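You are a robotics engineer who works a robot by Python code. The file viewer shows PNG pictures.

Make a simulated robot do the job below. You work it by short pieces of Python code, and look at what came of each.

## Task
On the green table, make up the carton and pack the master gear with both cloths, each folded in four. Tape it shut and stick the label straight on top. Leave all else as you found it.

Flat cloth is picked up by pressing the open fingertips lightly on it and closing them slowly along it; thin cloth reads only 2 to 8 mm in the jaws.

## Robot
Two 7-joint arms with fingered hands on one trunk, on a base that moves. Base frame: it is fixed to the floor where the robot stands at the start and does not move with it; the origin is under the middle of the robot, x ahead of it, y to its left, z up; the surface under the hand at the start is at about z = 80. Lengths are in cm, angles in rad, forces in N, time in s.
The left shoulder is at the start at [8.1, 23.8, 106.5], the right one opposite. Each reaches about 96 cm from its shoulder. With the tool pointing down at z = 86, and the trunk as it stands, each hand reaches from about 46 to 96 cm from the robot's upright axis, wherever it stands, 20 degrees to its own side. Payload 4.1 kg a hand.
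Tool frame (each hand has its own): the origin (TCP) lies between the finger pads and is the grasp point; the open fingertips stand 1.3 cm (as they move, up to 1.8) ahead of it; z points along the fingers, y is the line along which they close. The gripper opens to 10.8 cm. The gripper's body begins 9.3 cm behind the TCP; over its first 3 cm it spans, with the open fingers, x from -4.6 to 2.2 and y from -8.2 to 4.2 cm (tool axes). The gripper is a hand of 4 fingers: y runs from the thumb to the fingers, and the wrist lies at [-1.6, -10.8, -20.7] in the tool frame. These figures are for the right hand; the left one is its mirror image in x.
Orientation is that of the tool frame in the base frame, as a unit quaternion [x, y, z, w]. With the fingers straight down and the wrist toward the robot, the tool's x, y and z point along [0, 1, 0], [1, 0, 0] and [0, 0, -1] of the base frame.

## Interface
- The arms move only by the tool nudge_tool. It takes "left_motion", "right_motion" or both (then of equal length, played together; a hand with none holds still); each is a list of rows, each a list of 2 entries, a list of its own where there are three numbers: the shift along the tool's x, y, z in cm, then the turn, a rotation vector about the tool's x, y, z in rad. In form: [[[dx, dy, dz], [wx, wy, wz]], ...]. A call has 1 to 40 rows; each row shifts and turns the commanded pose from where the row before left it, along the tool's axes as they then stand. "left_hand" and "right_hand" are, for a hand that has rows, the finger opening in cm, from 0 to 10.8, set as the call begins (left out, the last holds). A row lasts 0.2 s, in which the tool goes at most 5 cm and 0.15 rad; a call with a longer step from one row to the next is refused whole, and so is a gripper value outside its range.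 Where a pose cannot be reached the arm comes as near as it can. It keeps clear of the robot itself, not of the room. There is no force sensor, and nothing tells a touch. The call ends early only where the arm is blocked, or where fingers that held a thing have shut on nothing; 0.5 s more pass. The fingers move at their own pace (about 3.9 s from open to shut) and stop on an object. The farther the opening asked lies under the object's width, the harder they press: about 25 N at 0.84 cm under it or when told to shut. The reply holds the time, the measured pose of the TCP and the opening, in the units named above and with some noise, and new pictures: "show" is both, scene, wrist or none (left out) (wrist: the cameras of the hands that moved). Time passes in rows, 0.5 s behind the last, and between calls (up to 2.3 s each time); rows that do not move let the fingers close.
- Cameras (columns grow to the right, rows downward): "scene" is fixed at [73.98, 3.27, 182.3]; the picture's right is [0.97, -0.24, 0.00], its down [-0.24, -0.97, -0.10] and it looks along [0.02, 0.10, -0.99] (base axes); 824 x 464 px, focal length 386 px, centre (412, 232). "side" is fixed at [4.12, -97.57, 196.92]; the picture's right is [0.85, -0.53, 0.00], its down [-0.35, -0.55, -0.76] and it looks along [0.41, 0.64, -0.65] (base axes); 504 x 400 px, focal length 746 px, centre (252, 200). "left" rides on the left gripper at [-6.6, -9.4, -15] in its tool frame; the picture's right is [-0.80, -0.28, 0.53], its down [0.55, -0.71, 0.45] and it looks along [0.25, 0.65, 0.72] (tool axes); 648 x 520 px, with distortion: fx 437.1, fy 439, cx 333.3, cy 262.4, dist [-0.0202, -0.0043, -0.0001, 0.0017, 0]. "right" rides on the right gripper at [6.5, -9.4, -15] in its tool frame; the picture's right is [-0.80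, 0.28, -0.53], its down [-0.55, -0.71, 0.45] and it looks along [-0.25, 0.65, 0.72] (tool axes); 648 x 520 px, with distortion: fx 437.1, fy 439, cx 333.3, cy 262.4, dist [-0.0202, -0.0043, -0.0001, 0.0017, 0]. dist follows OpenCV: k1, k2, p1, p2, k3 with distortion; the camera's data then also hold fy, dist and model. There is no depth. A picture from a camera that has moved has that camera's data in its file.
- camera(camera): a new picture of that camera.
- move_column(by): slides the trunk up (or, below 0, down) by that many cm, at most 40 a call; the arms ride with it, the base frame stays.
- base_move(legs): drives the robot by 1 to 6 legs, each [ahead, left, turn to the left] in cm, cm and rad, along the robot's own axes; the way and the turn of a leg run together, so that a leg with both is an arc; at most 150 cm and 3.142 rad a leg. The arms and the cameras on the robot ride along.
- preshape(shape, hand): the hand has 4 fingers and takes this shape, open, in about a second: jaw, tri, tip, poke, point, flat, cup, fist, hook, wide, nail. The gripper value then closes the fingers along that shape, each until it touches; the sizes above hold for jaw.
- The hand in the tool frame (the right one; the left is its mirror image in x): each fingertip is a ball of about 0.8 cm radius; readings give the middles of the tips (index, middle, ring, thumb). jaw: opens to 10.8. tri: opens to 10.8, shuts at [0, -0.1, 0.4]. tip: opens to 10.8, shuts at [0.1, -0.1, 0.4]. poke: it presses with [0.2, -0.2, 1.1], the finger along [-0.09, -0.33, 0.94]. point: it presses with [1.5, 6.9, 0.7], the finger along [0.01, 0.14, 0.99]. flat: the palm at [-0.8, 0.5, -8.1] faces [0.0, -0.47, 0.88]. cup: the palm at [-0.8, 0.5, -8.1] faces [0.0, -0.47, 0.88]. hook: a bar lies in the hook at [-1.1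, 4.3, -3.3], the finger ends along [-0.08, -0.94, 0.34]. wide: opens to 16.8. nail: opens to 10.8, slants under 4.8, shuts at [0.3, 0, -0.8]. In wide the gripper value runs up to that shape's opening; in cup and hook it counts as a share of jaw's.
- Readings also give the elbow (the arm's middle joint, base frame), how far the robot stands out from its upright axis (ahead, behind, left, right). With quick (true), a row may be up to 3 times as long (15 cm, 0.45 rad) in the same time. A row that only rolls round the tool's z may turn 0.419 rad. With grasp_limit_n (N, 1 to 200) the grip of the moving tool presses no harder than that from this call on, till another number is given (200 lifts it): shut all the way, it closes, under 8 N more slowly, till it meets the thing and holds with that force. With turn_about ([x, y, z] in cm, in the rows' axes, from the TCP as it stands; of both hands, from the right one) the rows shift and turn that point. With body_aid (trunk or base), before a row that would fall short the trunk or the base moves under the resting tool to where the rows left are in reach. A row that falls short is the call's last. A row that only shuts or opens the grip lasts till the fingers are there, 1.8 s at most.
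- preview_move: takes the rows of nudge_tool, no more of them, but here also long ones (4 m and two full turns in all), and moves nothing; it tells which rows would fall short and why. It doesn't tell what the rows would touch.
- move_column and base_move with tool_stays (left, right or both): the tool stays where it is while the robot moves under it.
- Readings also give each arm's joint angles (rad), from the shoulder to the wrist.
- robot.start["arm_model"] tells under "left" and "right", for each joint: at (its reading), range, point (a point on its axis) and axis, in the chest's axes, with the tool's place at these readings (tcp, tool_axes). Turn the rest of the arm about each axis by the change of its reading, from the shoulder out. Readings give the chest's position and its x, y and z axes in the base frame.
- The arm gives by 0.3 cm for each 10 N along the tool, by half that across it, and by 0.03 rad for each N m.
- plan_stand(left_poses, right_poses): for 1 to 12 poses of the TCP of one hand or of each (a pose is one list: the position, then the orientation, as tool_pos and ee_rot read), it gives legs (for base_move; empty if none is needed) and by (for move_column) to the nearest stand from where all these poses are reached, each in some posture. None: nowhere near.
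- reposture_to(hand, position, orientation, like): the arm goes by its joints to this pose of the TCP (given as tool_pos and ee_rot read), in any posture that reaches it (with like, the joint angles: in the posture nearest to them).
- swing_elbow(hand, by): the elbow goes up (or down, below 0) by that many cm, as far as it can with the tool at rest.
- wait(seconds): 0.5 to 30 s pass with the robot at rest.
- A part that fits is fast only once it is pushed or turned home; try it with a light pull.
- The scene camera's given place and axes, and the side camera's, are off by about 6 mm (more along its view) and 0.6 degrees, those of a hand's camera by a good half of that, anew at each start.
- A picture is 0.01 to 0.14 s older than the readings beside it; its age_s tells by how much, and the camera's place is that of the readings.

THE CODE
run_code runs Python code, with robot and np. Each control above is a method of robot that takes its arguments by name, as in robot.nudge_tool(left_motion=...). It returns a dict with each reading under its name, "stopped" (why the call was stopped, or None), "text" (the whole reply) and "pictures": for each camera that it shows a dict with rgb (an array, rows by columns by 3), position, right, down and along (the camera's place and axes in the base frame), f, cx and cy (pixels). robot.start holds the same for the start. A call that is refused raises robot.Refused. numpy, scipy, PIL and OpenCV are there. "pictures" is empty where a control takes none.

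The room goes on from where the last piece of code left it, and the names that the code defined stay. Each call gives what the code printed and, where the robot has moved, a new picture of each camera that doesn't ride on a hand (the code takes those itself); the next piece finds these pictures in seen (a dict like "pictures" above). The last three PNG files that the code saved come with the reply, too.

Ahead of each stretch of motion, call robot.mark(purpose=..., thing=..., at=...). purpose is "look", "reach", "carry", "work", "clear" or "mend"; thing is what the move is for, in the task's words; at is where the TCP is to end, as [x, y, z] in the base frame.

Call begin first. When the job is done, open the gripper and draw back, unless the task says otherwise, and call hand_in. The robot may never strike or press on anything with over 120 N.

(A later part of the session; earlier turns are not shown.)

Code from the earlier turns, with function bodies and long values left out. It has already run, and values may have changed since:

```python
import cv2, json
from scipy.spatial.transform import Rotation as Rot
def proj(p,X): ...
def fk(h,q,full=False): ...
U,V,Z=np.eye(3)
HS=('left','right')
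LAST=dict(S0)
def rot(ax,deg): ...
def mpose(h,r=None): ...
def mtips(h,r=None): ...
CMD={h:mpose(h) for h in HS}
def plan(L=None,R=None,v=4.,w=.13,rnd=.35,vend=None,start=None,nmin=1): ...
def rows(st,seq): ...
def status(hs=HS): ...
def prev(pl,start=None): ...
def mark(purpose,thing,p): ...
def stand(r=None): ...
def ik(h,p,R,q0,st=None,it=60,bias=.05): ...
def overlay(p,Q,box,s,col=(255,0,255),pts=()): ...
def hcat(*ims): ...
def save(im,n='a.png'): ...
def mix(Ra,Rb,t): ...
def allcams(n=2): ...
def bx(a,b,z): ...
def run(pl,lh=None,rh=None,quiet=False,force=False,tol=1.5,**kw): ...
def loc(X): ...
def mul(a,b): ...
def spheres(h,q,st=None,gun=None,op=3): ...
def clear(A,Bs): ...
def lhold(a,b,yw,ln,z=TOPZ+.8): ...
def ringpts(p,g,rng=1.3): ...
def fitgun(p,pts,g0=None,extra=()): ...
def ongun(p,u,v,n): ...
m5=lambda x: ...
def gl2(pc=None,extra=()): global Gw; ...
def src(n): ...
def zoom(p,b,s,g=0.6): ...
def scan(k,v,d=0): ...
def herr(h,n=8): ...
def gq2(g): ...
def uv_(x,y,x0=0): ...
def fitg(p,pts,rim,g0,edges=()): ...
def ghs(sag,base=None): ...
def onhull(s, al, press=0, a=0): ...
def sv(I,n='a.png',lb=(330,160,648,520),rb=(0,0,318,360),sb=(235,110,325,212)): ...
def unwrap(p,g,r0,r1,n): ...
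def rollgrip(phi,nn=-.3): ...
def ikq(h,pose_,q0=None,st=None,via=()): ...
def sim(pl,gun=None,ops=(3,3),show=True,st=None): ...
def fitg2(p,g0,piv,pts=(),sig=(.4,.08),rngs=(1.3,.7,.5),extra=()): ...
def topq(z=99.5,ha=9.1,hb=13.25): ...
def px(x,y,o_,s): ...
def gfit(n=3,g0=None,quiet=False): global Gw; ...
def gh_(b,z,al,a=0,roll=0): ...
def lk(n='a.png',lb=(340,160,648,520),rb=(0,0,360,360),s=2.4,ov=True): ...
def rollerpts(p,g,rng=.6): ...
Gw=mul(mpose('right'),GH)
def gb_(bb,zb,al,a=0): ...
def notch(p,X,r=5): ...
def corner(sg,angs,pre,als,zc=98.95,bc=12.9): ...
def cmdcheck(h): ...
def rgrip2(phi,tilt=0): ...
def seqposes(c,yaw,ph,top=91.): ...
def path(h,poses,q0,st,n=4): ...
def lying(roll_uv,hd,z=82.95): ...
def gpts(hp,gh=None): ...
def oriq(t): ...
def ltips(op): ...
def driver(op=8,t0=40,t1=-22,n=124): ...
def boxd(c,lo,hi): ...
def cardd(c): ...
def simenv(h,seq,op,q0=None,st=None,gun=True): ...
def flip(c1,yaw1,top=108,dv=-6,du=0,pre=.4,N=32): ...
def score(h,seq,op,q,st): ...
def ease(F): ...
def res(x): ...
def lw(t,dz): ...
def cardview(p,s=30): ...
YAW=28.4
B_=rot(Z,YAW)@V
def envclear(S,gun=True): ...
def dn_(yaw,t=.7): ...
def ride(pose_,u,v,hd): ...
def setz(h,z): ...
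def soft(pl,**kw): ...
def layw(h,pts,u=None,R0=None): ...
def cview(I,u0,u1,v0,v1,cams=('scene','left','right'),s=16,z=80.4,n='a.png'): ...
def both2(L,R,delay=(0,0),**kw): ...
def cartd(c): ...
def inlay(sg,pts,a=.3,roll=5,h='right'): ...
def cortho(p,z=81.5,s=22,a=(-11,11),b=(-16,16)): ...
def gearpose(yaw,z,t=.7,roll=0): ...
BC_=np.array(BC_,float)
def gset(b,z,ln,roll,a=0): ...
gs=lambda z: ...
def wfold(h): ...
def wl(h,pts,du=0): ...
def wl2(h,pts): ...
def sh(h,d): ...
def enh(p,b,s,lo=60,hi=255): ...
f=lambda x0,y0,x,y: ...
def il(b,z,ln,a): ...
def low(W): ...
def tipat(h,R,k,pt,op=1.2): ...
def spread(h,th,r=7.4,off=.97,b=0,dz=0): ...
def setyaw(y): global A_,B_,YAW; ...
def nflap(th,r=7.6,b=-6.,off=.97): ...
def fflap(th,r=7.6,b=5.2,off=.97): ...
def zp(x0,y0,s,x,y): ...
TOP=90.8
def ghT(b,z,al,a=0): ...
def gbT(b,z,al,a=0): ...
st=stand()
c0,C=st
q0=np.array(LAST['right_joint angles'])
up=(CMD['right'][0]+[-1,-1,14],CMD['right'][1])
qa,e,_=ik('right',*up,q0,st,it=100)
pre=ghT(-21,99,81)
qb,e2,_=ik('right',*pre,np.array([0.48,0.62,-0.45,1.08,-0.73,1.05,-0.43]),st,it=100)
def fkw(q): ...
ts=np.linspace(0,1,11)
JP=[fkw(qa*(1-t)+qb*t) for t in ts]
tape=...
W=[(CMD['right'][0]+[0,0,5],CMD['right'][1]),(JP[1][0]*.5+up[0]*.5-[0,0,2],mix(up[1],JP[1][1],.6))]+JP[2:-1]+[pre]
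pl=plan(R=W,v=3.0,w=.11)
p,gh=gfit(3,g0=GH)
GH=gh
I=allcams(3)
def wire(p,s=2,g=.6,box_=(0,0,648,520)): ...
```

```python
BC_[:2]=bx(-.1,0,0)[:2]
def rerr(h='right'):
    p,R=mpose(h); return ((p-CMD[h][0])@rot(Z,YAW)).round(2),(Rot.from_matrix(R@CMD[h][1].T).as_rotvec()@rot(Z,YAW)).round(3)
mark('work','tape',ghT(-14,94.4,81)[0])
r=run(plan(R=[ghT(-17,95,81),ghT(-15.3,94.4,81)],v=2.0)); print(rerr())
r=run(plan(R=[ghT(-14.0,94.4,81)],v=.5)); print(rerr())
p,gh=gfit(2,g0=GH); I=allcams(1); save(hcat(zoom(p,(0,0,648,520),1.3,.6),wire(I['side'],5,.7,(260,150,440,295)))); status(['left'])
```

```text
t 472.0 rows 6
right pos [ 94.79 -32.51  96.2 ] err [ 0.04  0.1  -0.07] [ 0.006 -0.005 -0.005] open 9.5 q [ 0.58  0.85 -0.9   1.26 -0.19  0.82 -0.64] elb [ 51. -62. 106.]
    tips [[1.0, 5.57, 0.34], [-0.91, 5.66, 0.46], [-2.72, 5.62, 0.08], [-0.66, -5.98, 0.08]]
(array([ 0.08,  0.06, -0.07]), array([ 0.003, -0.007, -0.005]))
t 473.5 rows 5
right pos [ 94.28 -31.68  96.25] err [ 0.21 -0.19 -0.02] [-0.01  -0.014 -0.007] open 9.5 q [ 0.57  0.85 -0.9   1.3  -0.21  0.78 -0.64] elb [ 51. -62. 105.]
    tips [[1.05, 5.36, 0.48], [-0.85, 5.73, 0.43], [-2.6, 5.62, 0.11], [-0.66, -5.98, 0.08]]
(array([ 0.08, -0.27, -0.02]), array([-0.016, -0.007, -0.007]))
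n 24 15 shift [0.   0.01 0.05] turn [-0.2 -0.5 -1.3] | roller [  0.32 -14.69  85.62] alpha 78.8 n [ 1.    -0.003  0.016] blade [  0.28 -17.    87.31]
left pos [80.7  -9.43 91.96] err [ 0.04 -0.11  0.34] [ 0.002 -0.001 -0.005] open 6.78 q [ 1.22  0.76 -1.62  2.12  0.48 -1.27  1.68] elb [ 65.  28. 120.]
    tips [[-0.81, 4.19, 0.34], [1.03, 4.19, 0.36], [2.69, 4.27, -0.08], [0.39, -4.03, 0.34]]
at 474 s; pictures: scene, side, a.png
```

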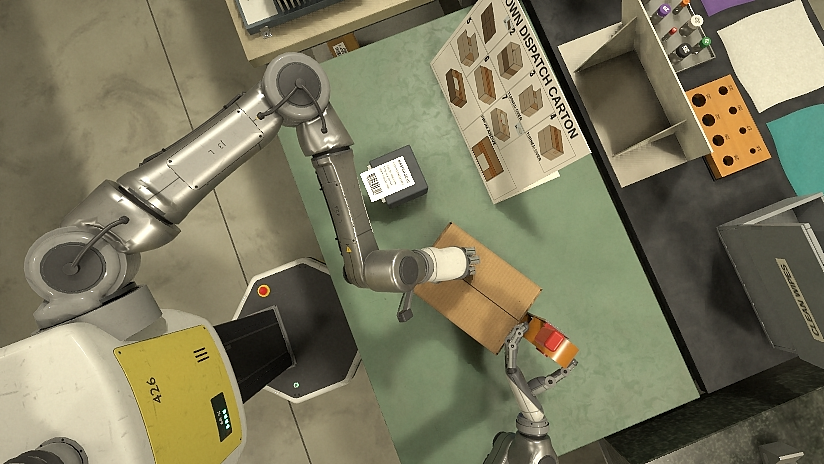

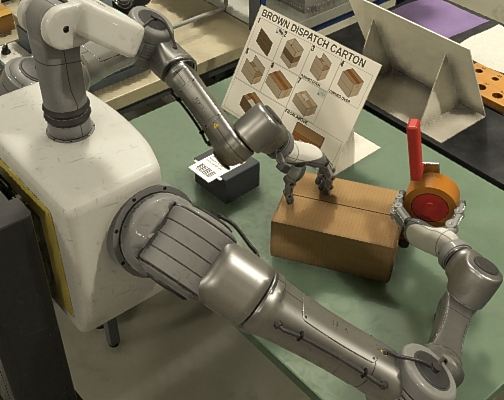

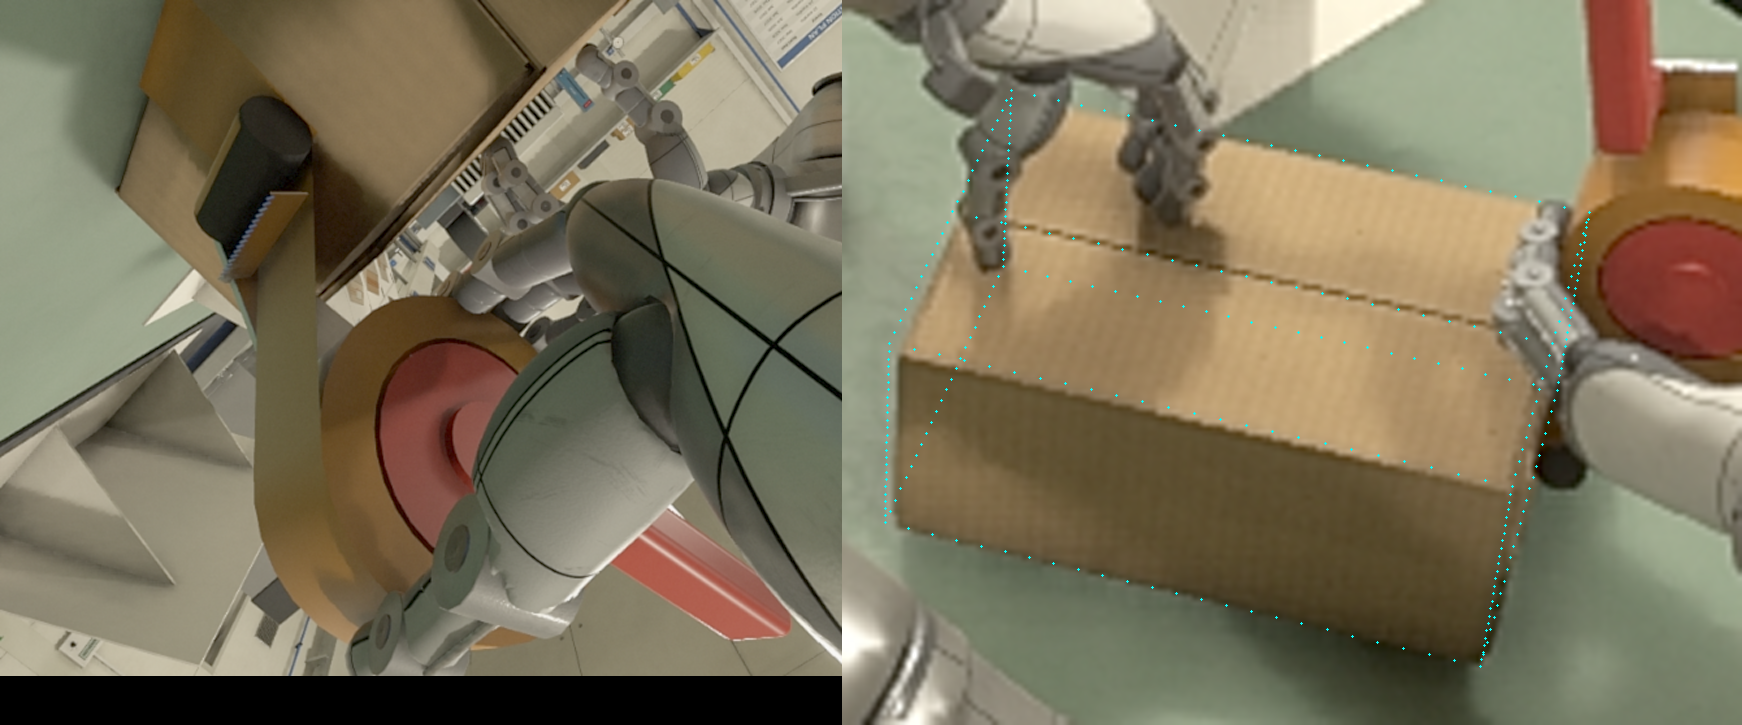

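```python
DZ=-8.65; AO=-.2
def ghT(b,z,al,a=None): return gh_(b,z+DZ,al,AO if a is None else a)
def gbT(b,z,al,a=None): return gb_(b,z+DZ,al,AO if a is None else a)
def cornT(sg,angs,pre,als,zc=98.95,bc=12.9): return [ghT(sg*(bc+(1.75-p_)*np.cos(np.radians(t))),zc+(1.75-p_)*np.sin(np.radians(t)),al) for t,p_,al in zip(angs,pre,als)]
W1=[ghT(-14.05,96.5,80.5,-.1)]+cornT(-1,[0,22,45,68,90],[.6,.55,.5,.42,.35],[80,79,78,77,76])
W2=[ghT(-9,100.35,74),ghT(-5,100.35,72),ghT(-2,100.35,70)]
pl=plan(R=W1+W2,v=1.0,rnd=.2); print(len(pl['right']))
o_=sim(pl,GH,(7,9.5),True); print([round(loc(mul(w,GH)[0])[1],1) for w in pl['right']])
print(prev(pl)[:200])
for yw,ln,b in[(30,17,5),(30,17,0),(0,17,5)]:
    lh_=lhold(7.9,b,yw,ln,z=TOP+.3); q,e,el=ik('left',*lh_,np.array(LAST['left_joint angles']),it=200); print(q.round(2),e,envclear(spheres('left',q,op=1.2),False))
    qr=np.array(LAST['right_joint angles']); o_=[]
    for w in plan(R=W1+W2+[ghT(11,100.35,48),ghT(14.05,98.5,44),ghT(14.05,93.4,42)],v=3)['right']:
        qr,_,_=ik('right',*w,qr); o_.append(clear(spheres('left',q,op=1.2),spheres('right',qr,gun=GH,op=9.5)))
    print(min(o_))
```

```text
21
[(13.5, 'fing', 'fing'), (13.7, 'fing', 'fing'), (13.7, 'fing', 'fing'), (13.8, 'fing', 'fing'), (14.0, 'fing', 'fing'), (13.8, 'fing', 'fing'), (13.3, 'fing', 'fing'), (12.5, 'fing', 'fing'), (11.6, 'fing', 'fing'), (10.7, 'hand', 'fing'), (9.7, 'hand', 'fing'), (8.8, 'hand', 'fing'), (7.8, 'hand', 'fing'), (6.9, 'hand', 'fing'), (6.0, 'hand', 'fing'), (5.1, 'hand', 'fing'), (4.2, 'hand', 'fing'), (3.4, 'hand', 'fing'), (2.7, 'hand', 'fing'), (2.2, 'hand', 'fing'), (1.8, 'hand', 'fing')]
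[np.float64(-14.0), np.float64(-14.0), np.float64(-14.0), np.float64(-14.0), np.float64(-14.0), np.float64(-13.9), np.float64(-13.4), np.float64(-12.7), np.float64(-11.8), np.float64(-10.9), np.float64(-10.0), np.float64(-9.1), np.float64(-8.2), np.float64(-7.2), np.float64(-6.3), np.float64(-5.4), np.float64(-4.5), np.float64(-3.6), np.float64(-2.9), np.float64(-2.3), np.float64(-2.0)]
every row is in reach
right fingertips at the last pose, as now bent (base frame): [[85.8, -4.1, 99.8], [85.1, -3.4, 101.5], [84.4, -3.3, 103.2], [91.9, -12.1, 105.4]]
[ 1.6   0.64 -2.38  1.24  0.36  0.87  1.24] 0.0017477185357809549 {'disp': (12.4, 'thumb'), 'card': (13.0, 'wrist'), 'table': (9.7, 'fing'), 'carton': (-0.0, 'fing')}
(1.2, 'fing', 'roller')
[ 1.58  0.52 -2.37  1.07  0.37  0.93  1.32] 0.00182033243297695 {'disp': (16.6, 'thumb'), 'card': (10.8, 'wrist'), 'table': (9.7, 'fing'), 'carton': (-0.0, 'fing')}
(1.2, 'fing', 'roller')
[ 1.42  0.83 -1.68  1.68  1.94 -0.47 -0.08] 0.0015288884231787513 {'disp': (14.5, 'thumb'), 'card': (15.4, 'fing'), 'table': (9.7, 'fing'), 'carton': (0.1, 'fing')}
(-0.9, 'cam', 'handle')
at 474 s; pictures: scene, side
```

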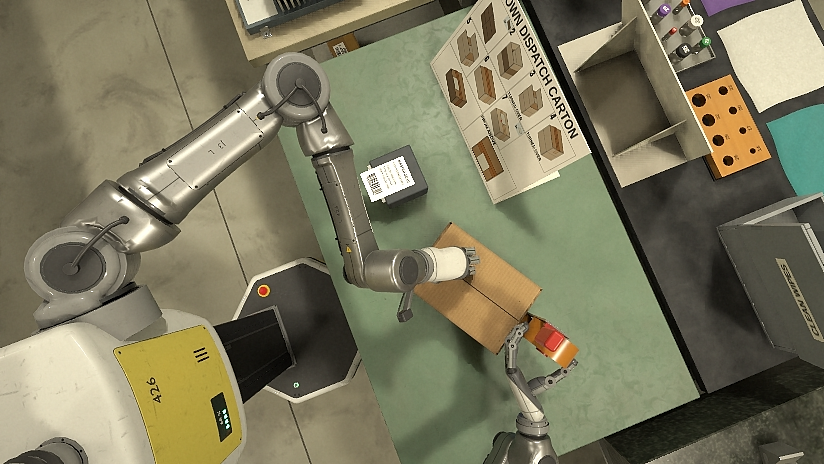

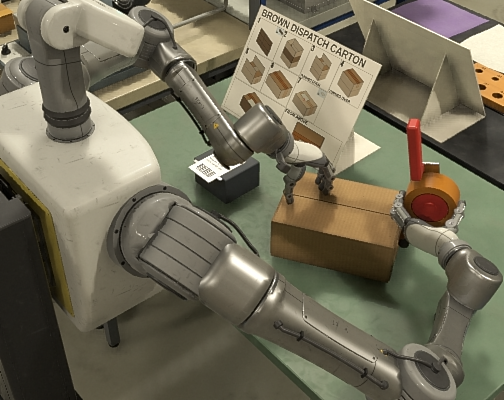

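```python
W2=[ghT(-9,100.35,74),ghT(-4,100.35,71)]
W3=[ghT(3,100.35,61),ghT(11,100.35,49)]+cornT(1,[90,68,45,22,0],[.35,.42,.5,.55,.6],[47,46,45,44,43])+[ghT(14.05,93.4,42)]
qr=np.array(LAST['right_joint angles']); SR=[]
for w in plan(R=W1+W2+W3+[gbT(13,96,50),gbT(12.9,96.1,55.5),ghT(18.5,96,58)],v=2.5)['right']:
    qr,e,_=ik('right',*w,qr); SR.append(spheres('right',qr,gun=GH,op=9.5))
print(qr.round(2),e)
c=CMD['left']
for yw,ln,b in[(30,17,5),(15,22,5),(0,28,5),(10,25,3),(-15,30,5),(20,20,4)]:
    lh_=lhold(7.9,b,yw,ln,z=TOP+.3)
    W=[(c[0]+[0,0,2.5]+B_*1,c[1]),(lh_[0]+[0,0,3],lh_[1]),lh_]
    pl=plan(L=W); print(yw,ln,b,len(pl['left']),end=' '); q=simenv('left',pl['left'],1.2,gun=False)
    print('     ',min(clear(spheres('left',q,op=1.2),s) for s in SR), prev(pl)[:60])
r=run(plan(R=W1+W2,v=1.0,rnd=.2)); print(rerr())
p,gh=gfit(2,g0=GH); I=allcams(1); save(hcat(zoom(p,(0,0,648,520),1.3,.6),zoom(I['left'],(0,0,648,520),1.3,.8))); status(['left'])
```

```text
[ 0.94  0.62 -1.59  1.99 -0.52 -0.49 -0.5 ] 3.6810362984654624e-05
30 17 5 14 left err 0.0 margin (0.36, 4, 0) {'disp': (12.4, 'thumb', 13), 'card': (13.0, 'wrist', 13), 'table': (9.7, 'fing', 13), 'carton': (0.0, 'fing', 13)} q [ 1.1   0.71 -1.09  1.37  2.05 -1.11 -0.84]
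      (1.1, 'fing', 'roller') every row is in reach
left fingertips at the last pose, as n
15 22 5 12 left err 0.0 margin (0.36, 4, 0) {'disp': (13.1, 'thumb', 11), 'card': (14.5, 'wrist', 11), 'table': (9.7, 'fing', 11), 'carton': (0.0, 'fing', 11)} q [ 1.12  0.76 -1.16  1.46  2.02 -0.95 -0.52]
      (0.9, 'fing', 'roller') every row is in reach
left fingertips at the last pose, as n
0 28 5 11 left err 0.0 margin (0.37, 4, 0) {'disp': (14.2, 'thumb', 10), 'card': (14.0, 'hand', 10), 'table': (9.8, 'fing', 10), 'carton': (0.1, 'fing', 10)} q [ 1.14  0.78 -1.22  1.51  1.95 -0.85 -0.18]
      (1.0, 'fing', 'roller') every row is in reach
left fingertips at the last pose, as n
10 25 3 12 left err 0.0 margin (0.36, 4, 0) {'disp': (15.0, 'thumb', 11), 'card': (13.6, 'wrist', 11), 'table': (9.8, 'fing', 11), 'carton': (0.1, 'fing', 11)} q [ 1.12  0.71 -1.15  1.41  1.99 -0.95 -0.42]
      (1.0, 'fing', 'roller') every row is in reach
left fingertips at the last pose, as n
-15 30 5 9 left err 0.0 margin (0.36, 4, 0) {'disp': (15.5, 'thumb', 8), 'card': (13.9, 'hand', 8), 'table': (9.8, 'fing', 8), 'carton': (0.1, 'fing', 8)} q [ 1.21  0.8  -1.35  1.6   1.79 -0.75  0.25]
      (1.1, 'cam', 'handle') every row is in reach
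left fingertips at the last pose, as n
20 20 4 13 left err 0.0 margin (0.36, 4, 0) {'disp': (13.6, 'thumb', 12), 'card': (13.7, 'wrist', 12), 'table': (9.7, 'fing', 12), 'carton': (0.0, 'fing', 12)} q [ 1.11  0.72 -1.13  1.41  2.02 -1.   -0.63]
      (1.0, 'fing', 'roller') every row is in reach
left fingertips at the last pose, as n
t 477.8 rows 19
right pos [ 87.73 -21.41 102.81] err [-0.01  0.03  0.04] [ 0.006 -0.006 -0.002] open 9.58 q [ 0.62  0.94 -0.99  1.76 -0.39  0.33 -0.51] elb [ 51. -64. 108.]
    tips [[0.92, 5.46, 0.45], [-1.0, 5.68, 0.48], [-2.75, 5.65, 0.05], [-0.6, -6.11, 0.09]]
(array([0.01, 0.03, 0.04]), array([ 0.002, -0.008, -0.002]))
n 22 16 shift [-0.12 -0.04  0.07] turn [-0.1 -1.2  0.1] | roller [ 0.17 -3.92 91.89] alpha 71.2 n [1.    0.006 0.027] blade [ 0.13 -5.98 93.87]
left pos [80.64 -9.4  91.9 ] err [-0.02 -0.08  0.28] [ 0.002  0.002 -0.005] open 6.82 q [ 1.22  0.75 -1.62  2.11  0.48 -1.27  1.68] elb [ 65.  28. 120.]
    tips [[-0.81, 4.19, 0.34], [1.03, 4.19, 0.36], [2.69, 4.27, -0.08], [0.39, -4.03, 0.34]]
at 478 s; pictures: scene, side, a.png
```

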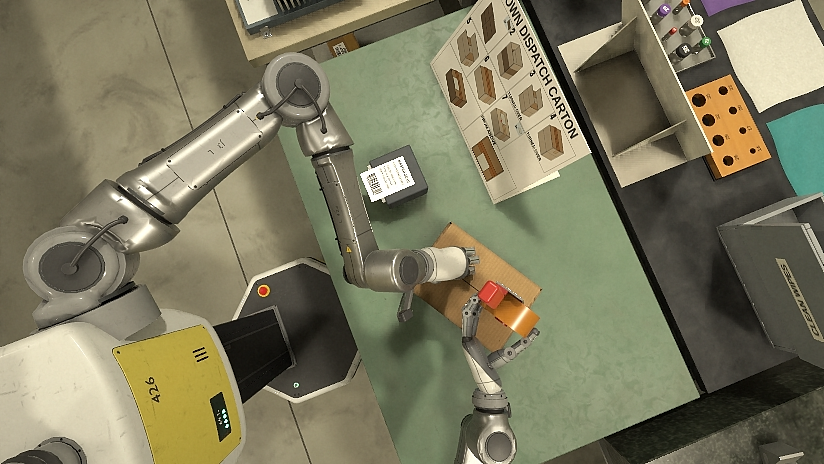

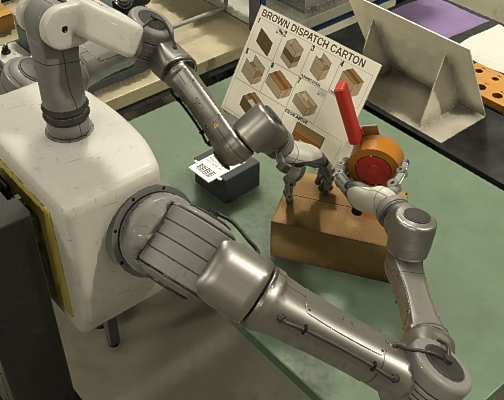

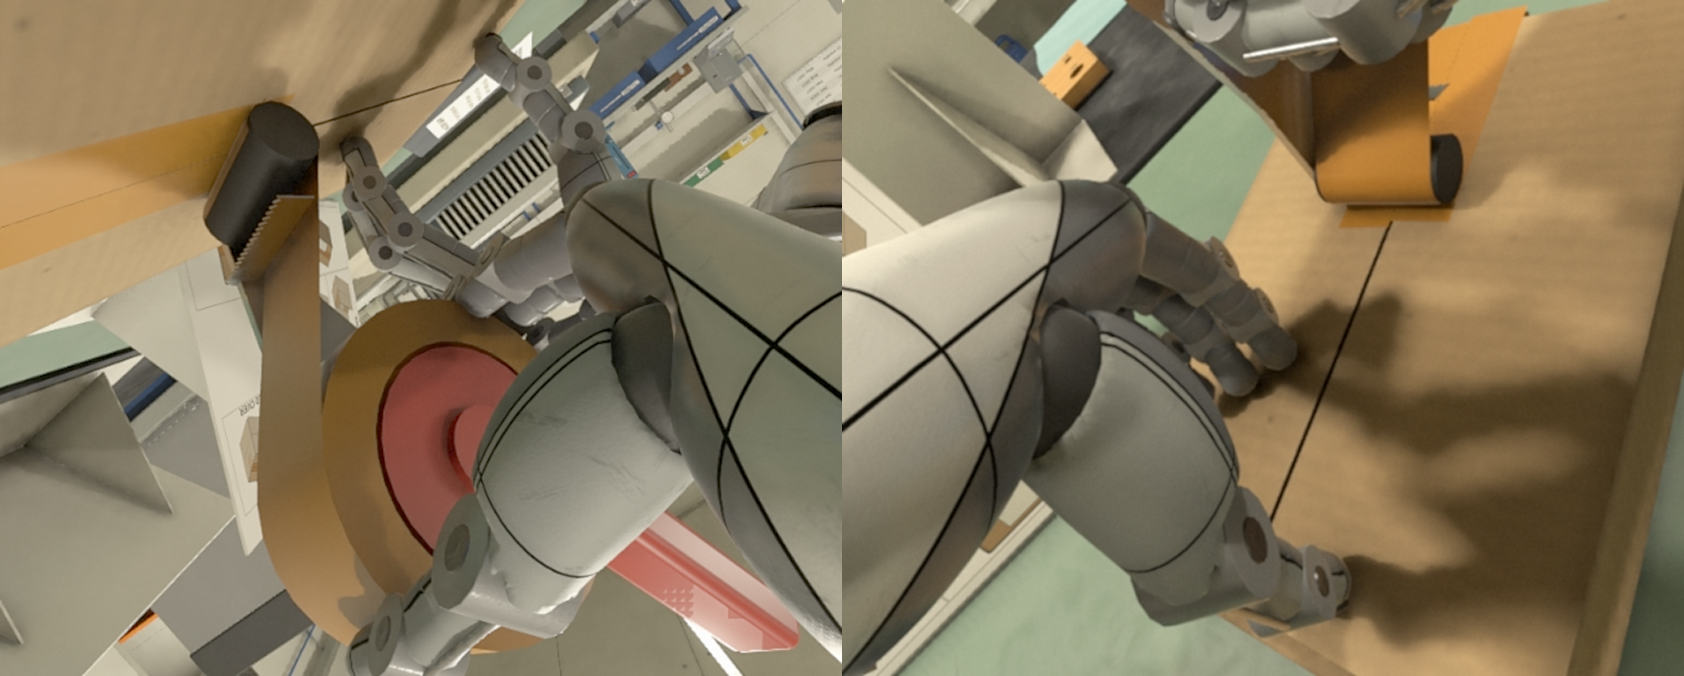

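```python
c=CMD['left']; lh_=lhold(7.9,5,12,24,z=TOP+.25)
W=[(c[0]+[0,0,2.2]+B_*.8,c[1]),(lh_[0]+[0,0,3]+B_*1,lh_[1]),(lh_[0]+[0,0,1.2],lh_[1])]
pl=plan(L=W,v=2.5,w=.13); print(sim(pl,GH,(5,9.5),True))
mark('work','carton',lh_[0])
r=soft(pl,lh=1.2)
e0=mpose('left')[0]-CMD['left'][0]
r=soft(plan(L=[lh_],v=.6)); print((mpose('left')[0]-CMD['left'][0]-e0).round(2),[loc(t).tolist() for t in mtips('left')])
for h in HS: cmdcheck(h)
print(rerr())
I=allcams(1); save(hcat(zoom(I['right'],(0,0,648,520),1.3,.6),zoom(I['left'],(0,0,648,520),1.3,.8)))
```

```text
[(4.2, 'hand', 'fing'), (4.6, 'hand', 'fing'), (4.8, 'fing', 'fing'), (5.0, 'fing', 'fing'), (5.0, 'fing', 'fing'), (5.0, 'fing', 'fing'), (5.1, 'fing', 'fing'), (5.2, 'fing', 'fing'), (5.3, 'fing', 'fing'), (5.5, 'fing', 'fing'), (5.5, 'fing', 'fing'), (5.6, 'fing', 'fing')]
(4.2, 'hand', 'fing')
STOPPED stopped in row 6 (left hand): the held thing left the tool; the commanded pose is now the measured one
time_s: 479.8
left_tool_pos: [82.67, 3.35, 94.28]
left_ee_rot: [0.856, 0.51, -0.08, 0.036]
left_opening: 1.37
left_shape: jaw
left_fingertips: [[-0.68, 0.69, 0.22], [1.07, 0.98, 0.21], [2.68, 1.38, -0.01], [-0.25, -0.51, -0.04]]
left_joint angles: [1.297, 0.939, -1.625, 2.044, 0.789, -0.682, 1.178]
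left_elbow: [58.3, 40.59, 125.0]
right_tool_pos: [89.82, -9.58, 102.89]
right_ee_rot: [-0.341, 0.592, 0.137, 0.718]
right_opening: 9.48
right_shape: wide
right_fingertips: [[0.9, 5.47, 0.39], [-0.92, 5.74, 0.41], [-2.75, 5.65, 0.05], [-0.7, -6.0, 0.13]]
right_joint angles: [0.618, 0.939, -0.991, 1.7
left pos [82.39 -7.54 94.28] err [-3.62 -0.83  1.01] [ 0.229 -0.127  0.591] open 1.37 q [ 1.3   0.94 -1.62  2.04  0.79 -0.68  1.18] elb [ 63.  33. 125.]
    tips [[-0.68, 0.69, 0.22], [1.07, 0.98, 0.21], [2.68, 1.38, -0.01], [-0.25, -0.51, -0.04]]
NOTE other hand command may be reset
t 482.1 rows 9
left pos [85.89 -6.78 92.31] err [-0.12 -0.08  0.24] [-0.01  -0.005 -0.002] open 1.34 q [ 1.23  0.79 -1.34  1.47  2.19 -0.83 -0.54] elb [ 65.  29. 121.]
    tips [[-0.91, 1.26, 0.4], [1.07, 1.27, 0.47], [2.66, 1.19, -0.1], [-0.03, -1.52, 0.32]]
[-0.12 -0.08  0.24] [[4.3, 5.96, 92.43], [6.04, 5.53, 91.58], [7.7, 5.27, 91.46], [5.65, 8.49, 91.88]]
left robot cmd - CMD [ 0.05 -0.03  0.06]  robot cmd - measured [ 0.17  0.05 -0.19]
right robot cmd - CMD [0.02 0.03 0.02]  robot cmd - measured [ 0.01 -0.09 -0.14]
(array([0.07, 0.1 , 0.15]), array([ 0.002, -0.008, -0.002]))
at 482 s; pictures: scene, side, a.png
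```

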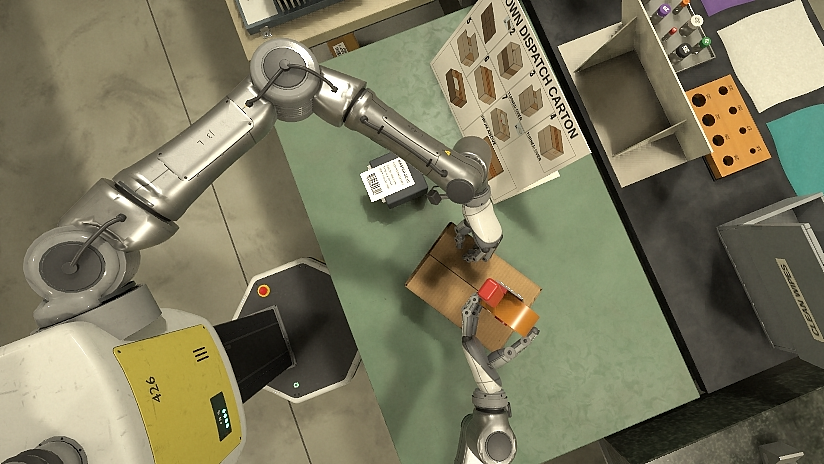

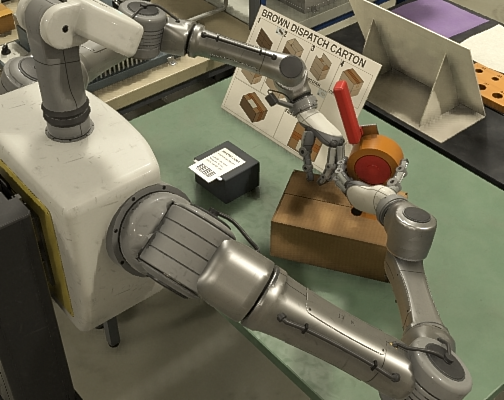

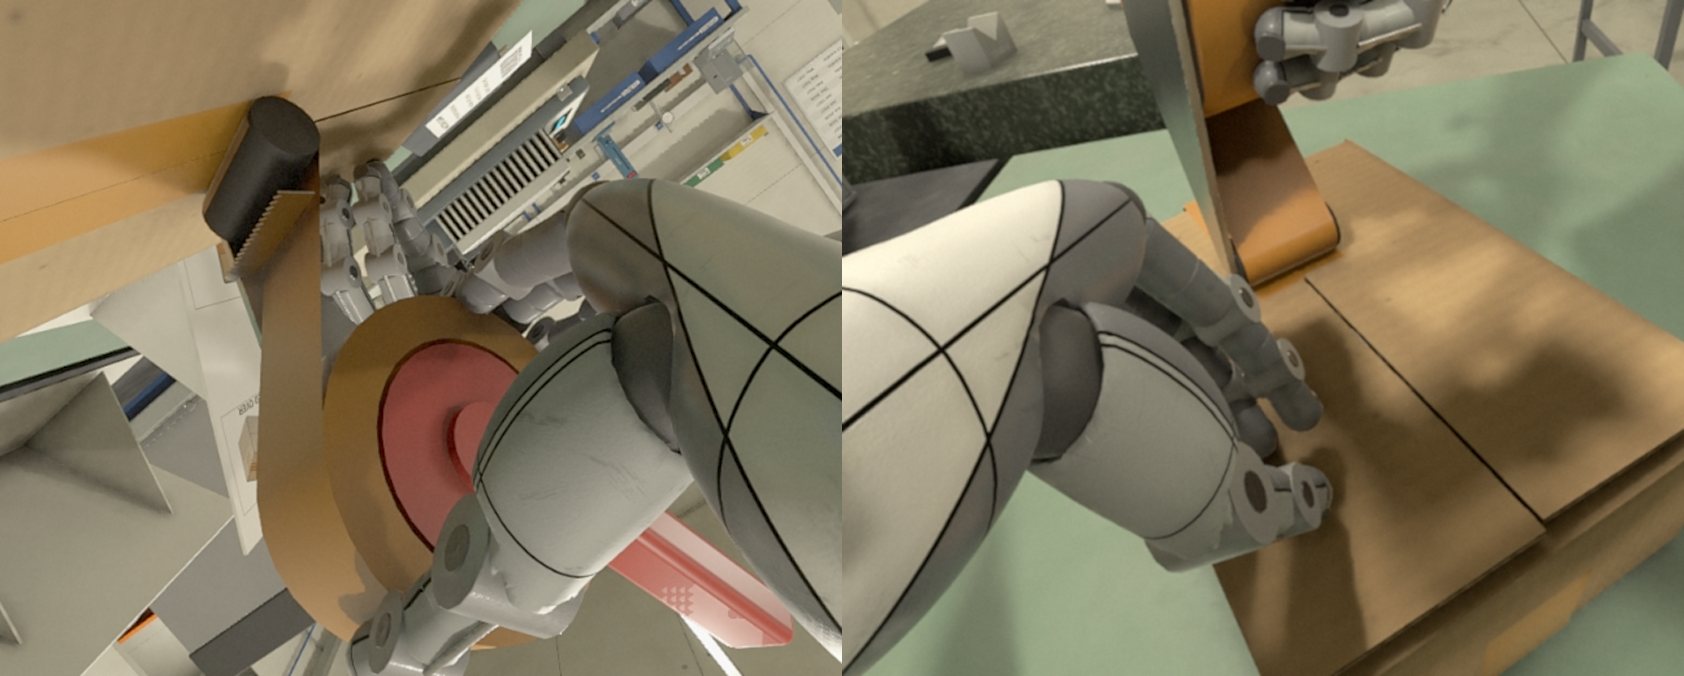

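```python
lh2=(lh_[0]-[0,0,.3],lh_[1])
Wa=[ghT(3,100.33,61),ghT(11,100.33,49)]
pl=both2([lh2],Wa,v=1.1,delay=(0,1)); print(prev(pl)[:120])
mark('work','tape',W3[-1][0])
r=run(pl); print(rerr())
p,gh=gfit(2,g0=GH); I=allcams(1); save(hcat(zoom(p,(0,0,648,520),1.3,.6),wire(I['left'],1.3,.8))); save(wire(I['scene'],6,1,(400,210,555,365)),'b.png')
```

```text
every row is in reach
left fingertips at the last pose, as now bent (base frame): [[85.9, 3.0, 91.9], [87.5, 3.8, 91.2],
t 487.6 rows 21
left pos [86.02 -6.57 92.4 ] err [0.01 0.14 0.63] [-0.005 -0.01  -0.002] open 1.34 q [ 1.23  0.79 -1.34  1.46  2.18 -0.83 -0.54] elb [ 65.  28. 121.]
    tips [[-0.91, 1.26, 0.4], [1.07, 1.27, 0.47], [2.84, 1.4, -0.06], [-0.03, -1.52, 0.32]]
right pos [ 77.76  -4.76 103.03] err [0.07 0.17 0.16] [ 0.006 -0.007 -0.003] open 9.5 q [ 1.17  0.79 -1.71  2.09 -0.45 -0.52 -0.48] elb [ 64. -55. 118.]
    tips [[0.9, 5.47, 0.39], [-0.92, 5.74, 0.41], [-2.73, 5.73, 0.03], [-0.7, -6.0, 0.13]]
(array([0.14, 0.11, 0.16]), array([ 0.001, -0.009, -0.003]))
n 23 10 shift [-0.08  0.01  0.04] turn [-0.  -1.   0.2] | roller [ 0.25 11.22 91.89] alpha 49.2 n [1.    0.009 0.022] blade [ 0.21 10.04 94.49]
at 488 s; pictures: scene, side, a.png, b.png
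```

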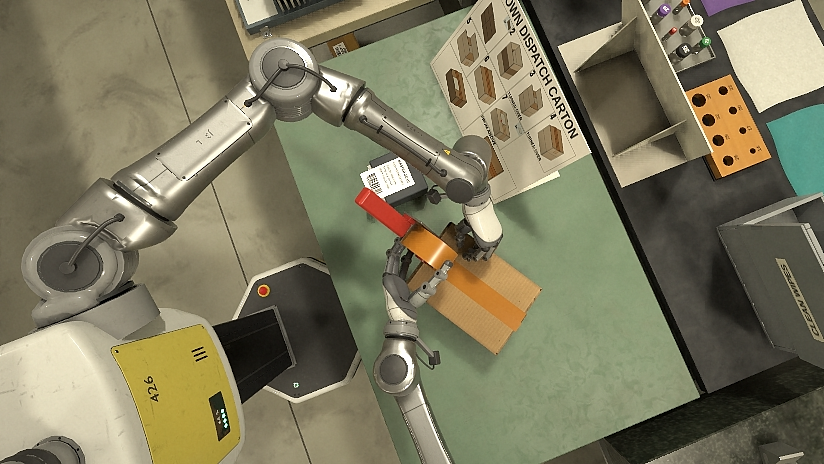

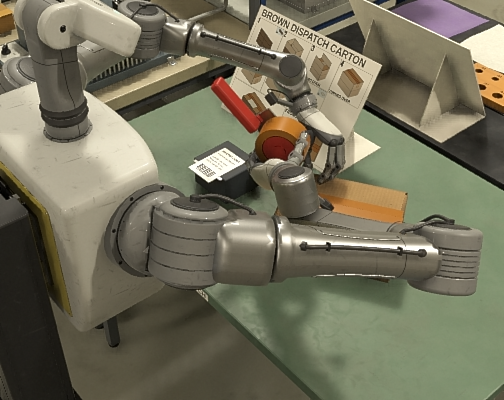

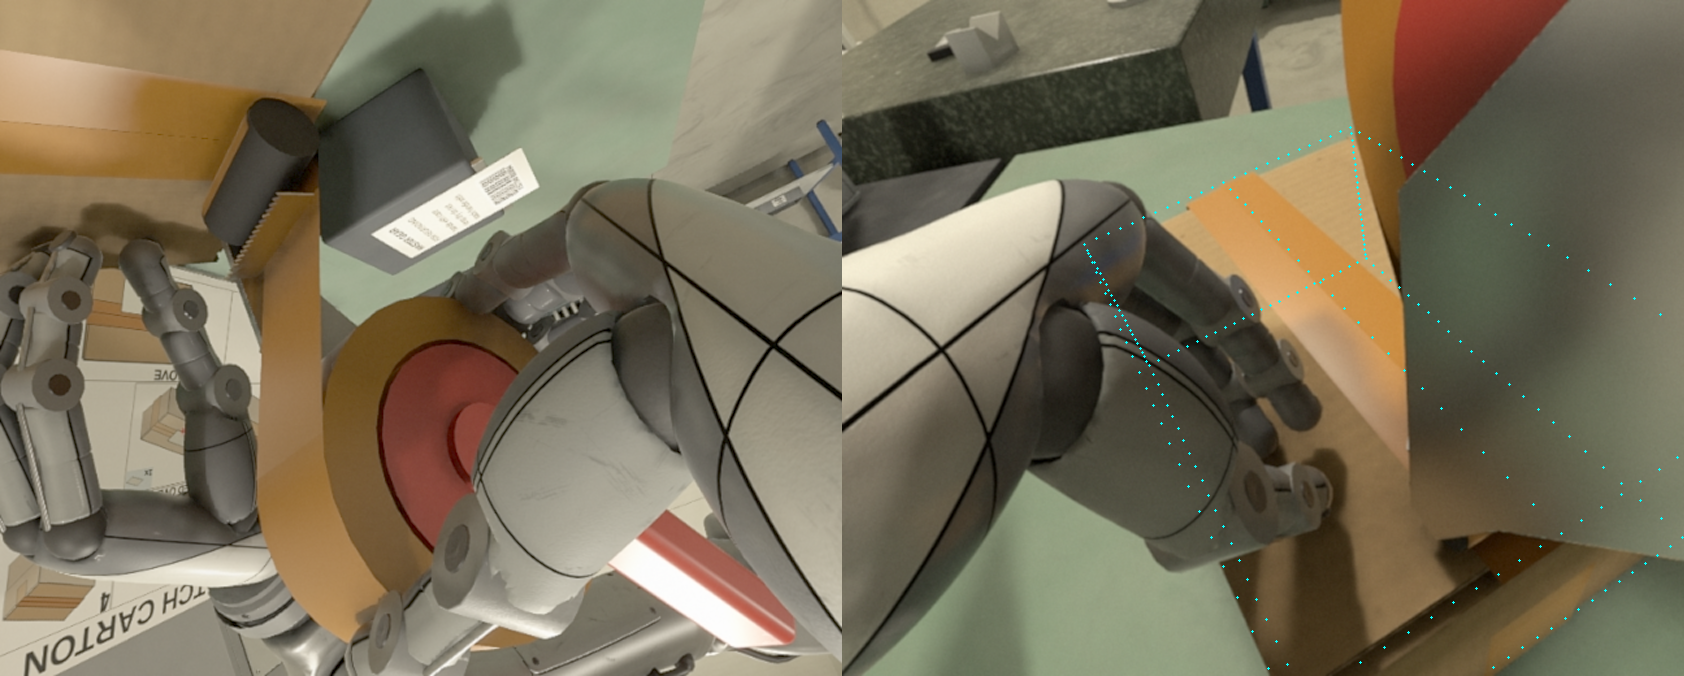

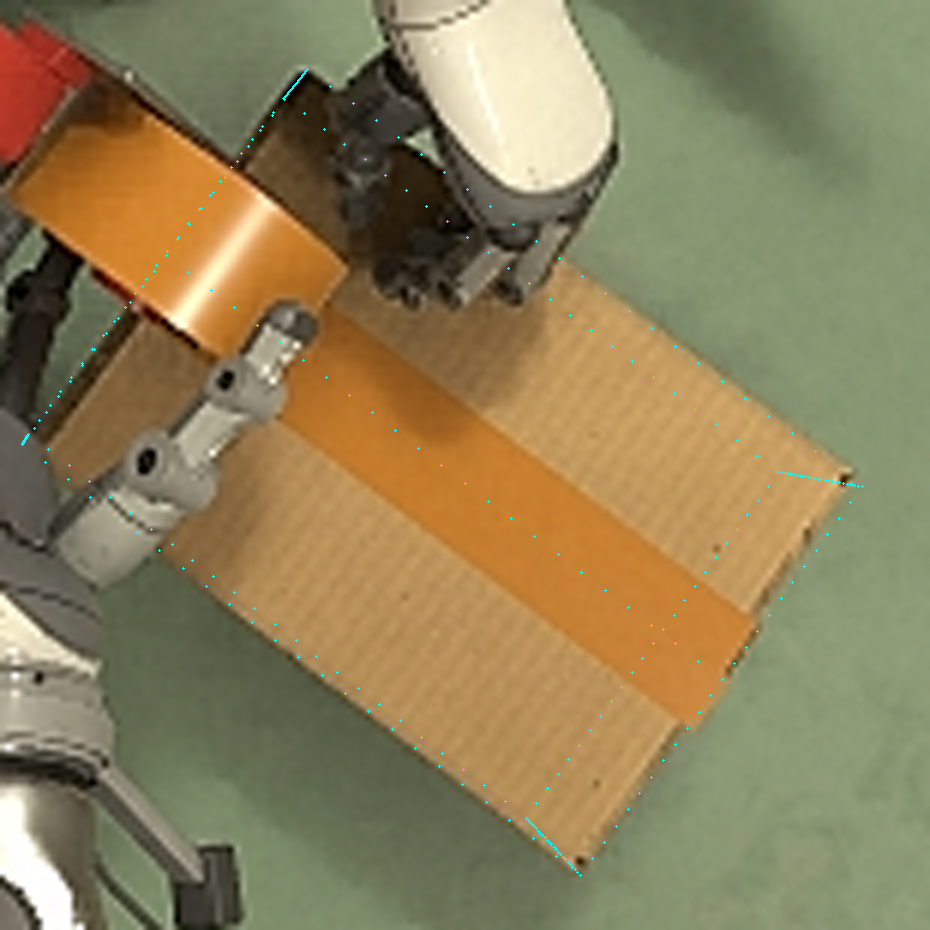

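```python
Wb=cornT(1,[90,68,45,22,0],[.35,.42,.5,.55,.6],[47,46,45,44,43],bc=13.0)+[ghT(14.15,93.4,42)]
pl=plan(R=Wb,v=.9,rnd=.2); simenv('right',pl['right'],9.5,gun=False); print(sim(pl,GH,(1.2,9.5),False), prev(pl)[:60])
r=run(pl); print(rerr())
p,gh=gfit(2,g0=GH); I=allcams(1); save(hcat(zoom(p,(0,0,648,520),1.3,.6),wire(I['left'],1.3,.8))); status(['left'])
```

```text
right err 0.0 margin (0.4, 4, 2) {'disp': (7.8, 'fing', 13), 'card': (25.7, 'fing', 13), 'table': (8.5, 'fing', 13), 'carton': (2.8, 'hand', 13)} q [ 0.99  0.61 -1.67  2.01 -0.34 -0.63 -0.82]
(2.9, 'thumb', 'roller') every row is in reach
right fingertips at the last pose, as 
t 490.9 rows 14
right pos [75.47 -0.87 95.77] err [0.11 0.21 0.14] [ 0.011 -0.002 -0.003] open 9.5 q [ 1.14  0.61 -1.83  1.99 -0.49 -0.66 -0.54] elb [ 65. -50. 114.]
    tips [[0.9, 5.47, 0.39], [-0.9, 5.79, 0.41], [-2.73, 5.73, 0.03], [-0.7, -6.0, 0.13]]
(array([0.21, 0.12, 0.14]), array([ 0.008, -0.007, -0.003]))
n 24 0 shift [-0.08  0.02  0.04] turn [ 0.2 -1.1 -0.1] | roller [ 0.33 14.41 84.91] alpha 42.3 n [1.    0.009 0.023] blade [ 0.28 13.56 87.64]
left pos [86.05 -6.58 92.42] err [0.03 0.12 0.65] [-0.007 -0.011 -0.002] open 1.34 q [ 1.24  0.79 -1.36  1.46  2.2  -0.82 -0.55] elb [ 65.  28. 122.]
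    tips [[-0.91, 1.26, 0.4], [1.07, 1.27, 0.47], [2.84, 1.47, 0.12], [-0.03, -1.52, 0.32]]
at 491 s; pictures: scene, side, a.png
```

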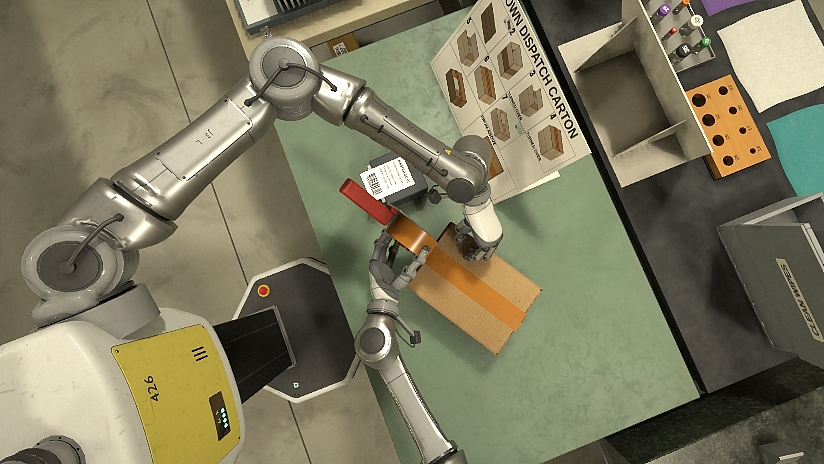

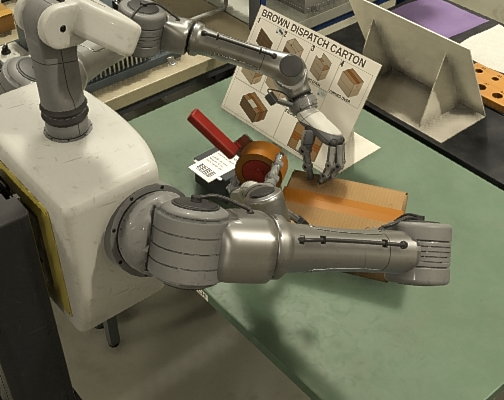

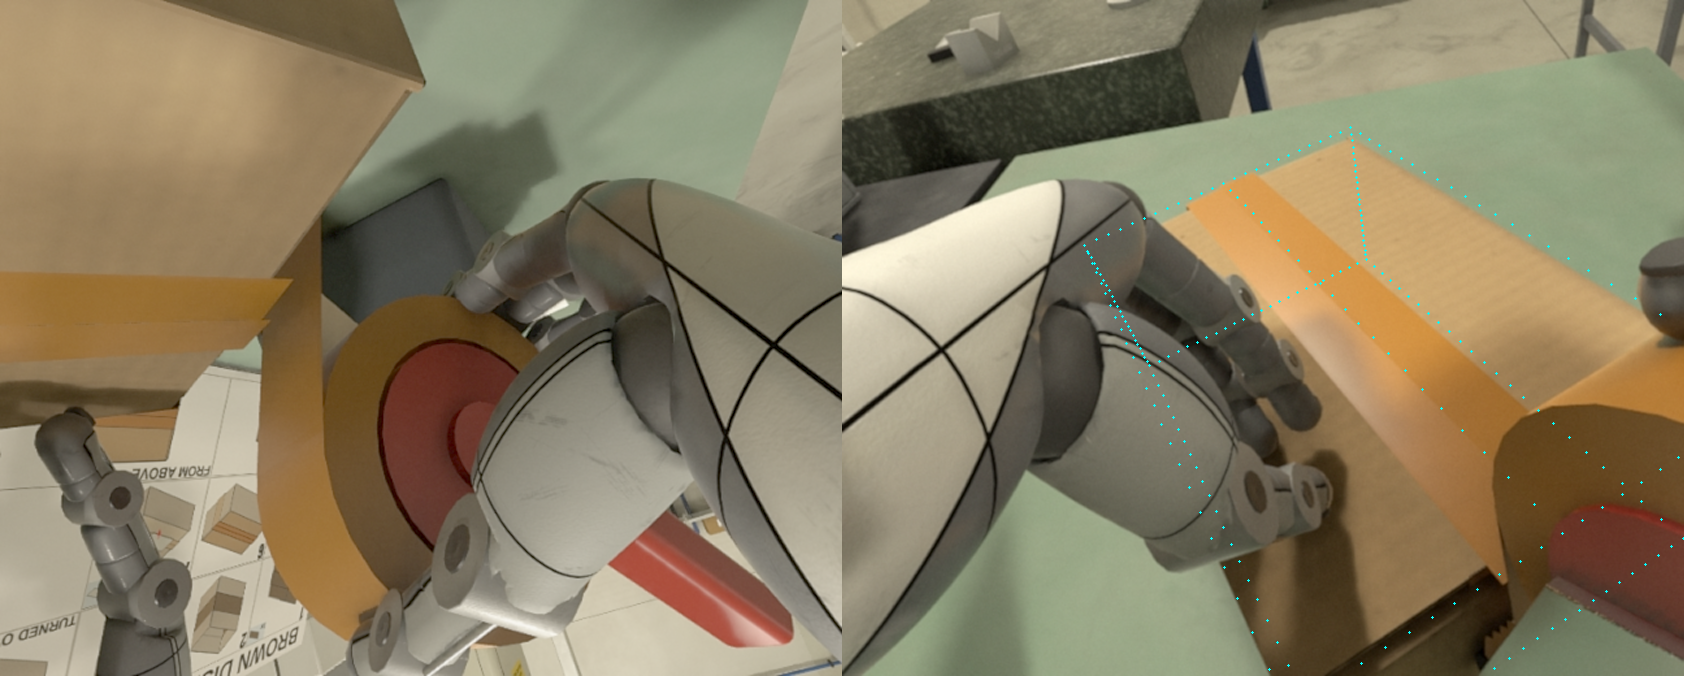

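```python
J0=I['left']
r=run(plan(R=[ghT(13.72,93.3,42.5)],v=.3)); print(rerr())
p,gh=gfit(2,g0=GH); I=allcams(3); save(hcat(zoom(I['left'],(400,400,648,520),4,.45),zoom(J0,(400,400,648,520),4,.45))); status(['left'])
save(zoom(I['scene'],(395,205,475,300),9,.6),'b.png')
```

```text
t 492.2 rows 4
right pos [75.71 -1.24 95.7 ] err [0.09 0.29 0.14] [ 0.008 -0.001 -0.002] open 9.5 q [ 1.13  0.62 -1.82  1.98 -0.5  -0.64 -0.53] elb [ 65. -50. 114.]
    tips [[0.9, 5.47, 0.39], [-0.9, 5.79, 0.41], [-2.73, 5.73, 0.03], [-0.65, -5.89, 0.14]]
(array([0.22, 0.2 , 0.14]), array([ 0.007, -0.006, -0.002]))
n 24 0 shift [-0.09  0.05  0.02] turn [-0.1 -1.6  0. ] | roller [ 0.37 14.11 84.8 ] alpha 42.9 n [1.    0.019 0.022] blade [ 0.32 13.23 87.52]
left pos [86.12 -6.57 92.41] err [0.11 0.13 0.64] [-0.009 -0.011 -0.002] open 1.34 q [ 1.24  0.79 -1.36  1.46  2.2  -0.82 -0.55] elb [ 65.  28. 122.]
    tips [[-0.91, 1.26, 0.4], [1.07, 1.27, 0.47], [2.81, 1.7, 0.13], [-0.03, -1.52, 0.32]]
at 492 s; pictures: scene, side, a.png, b.png
```

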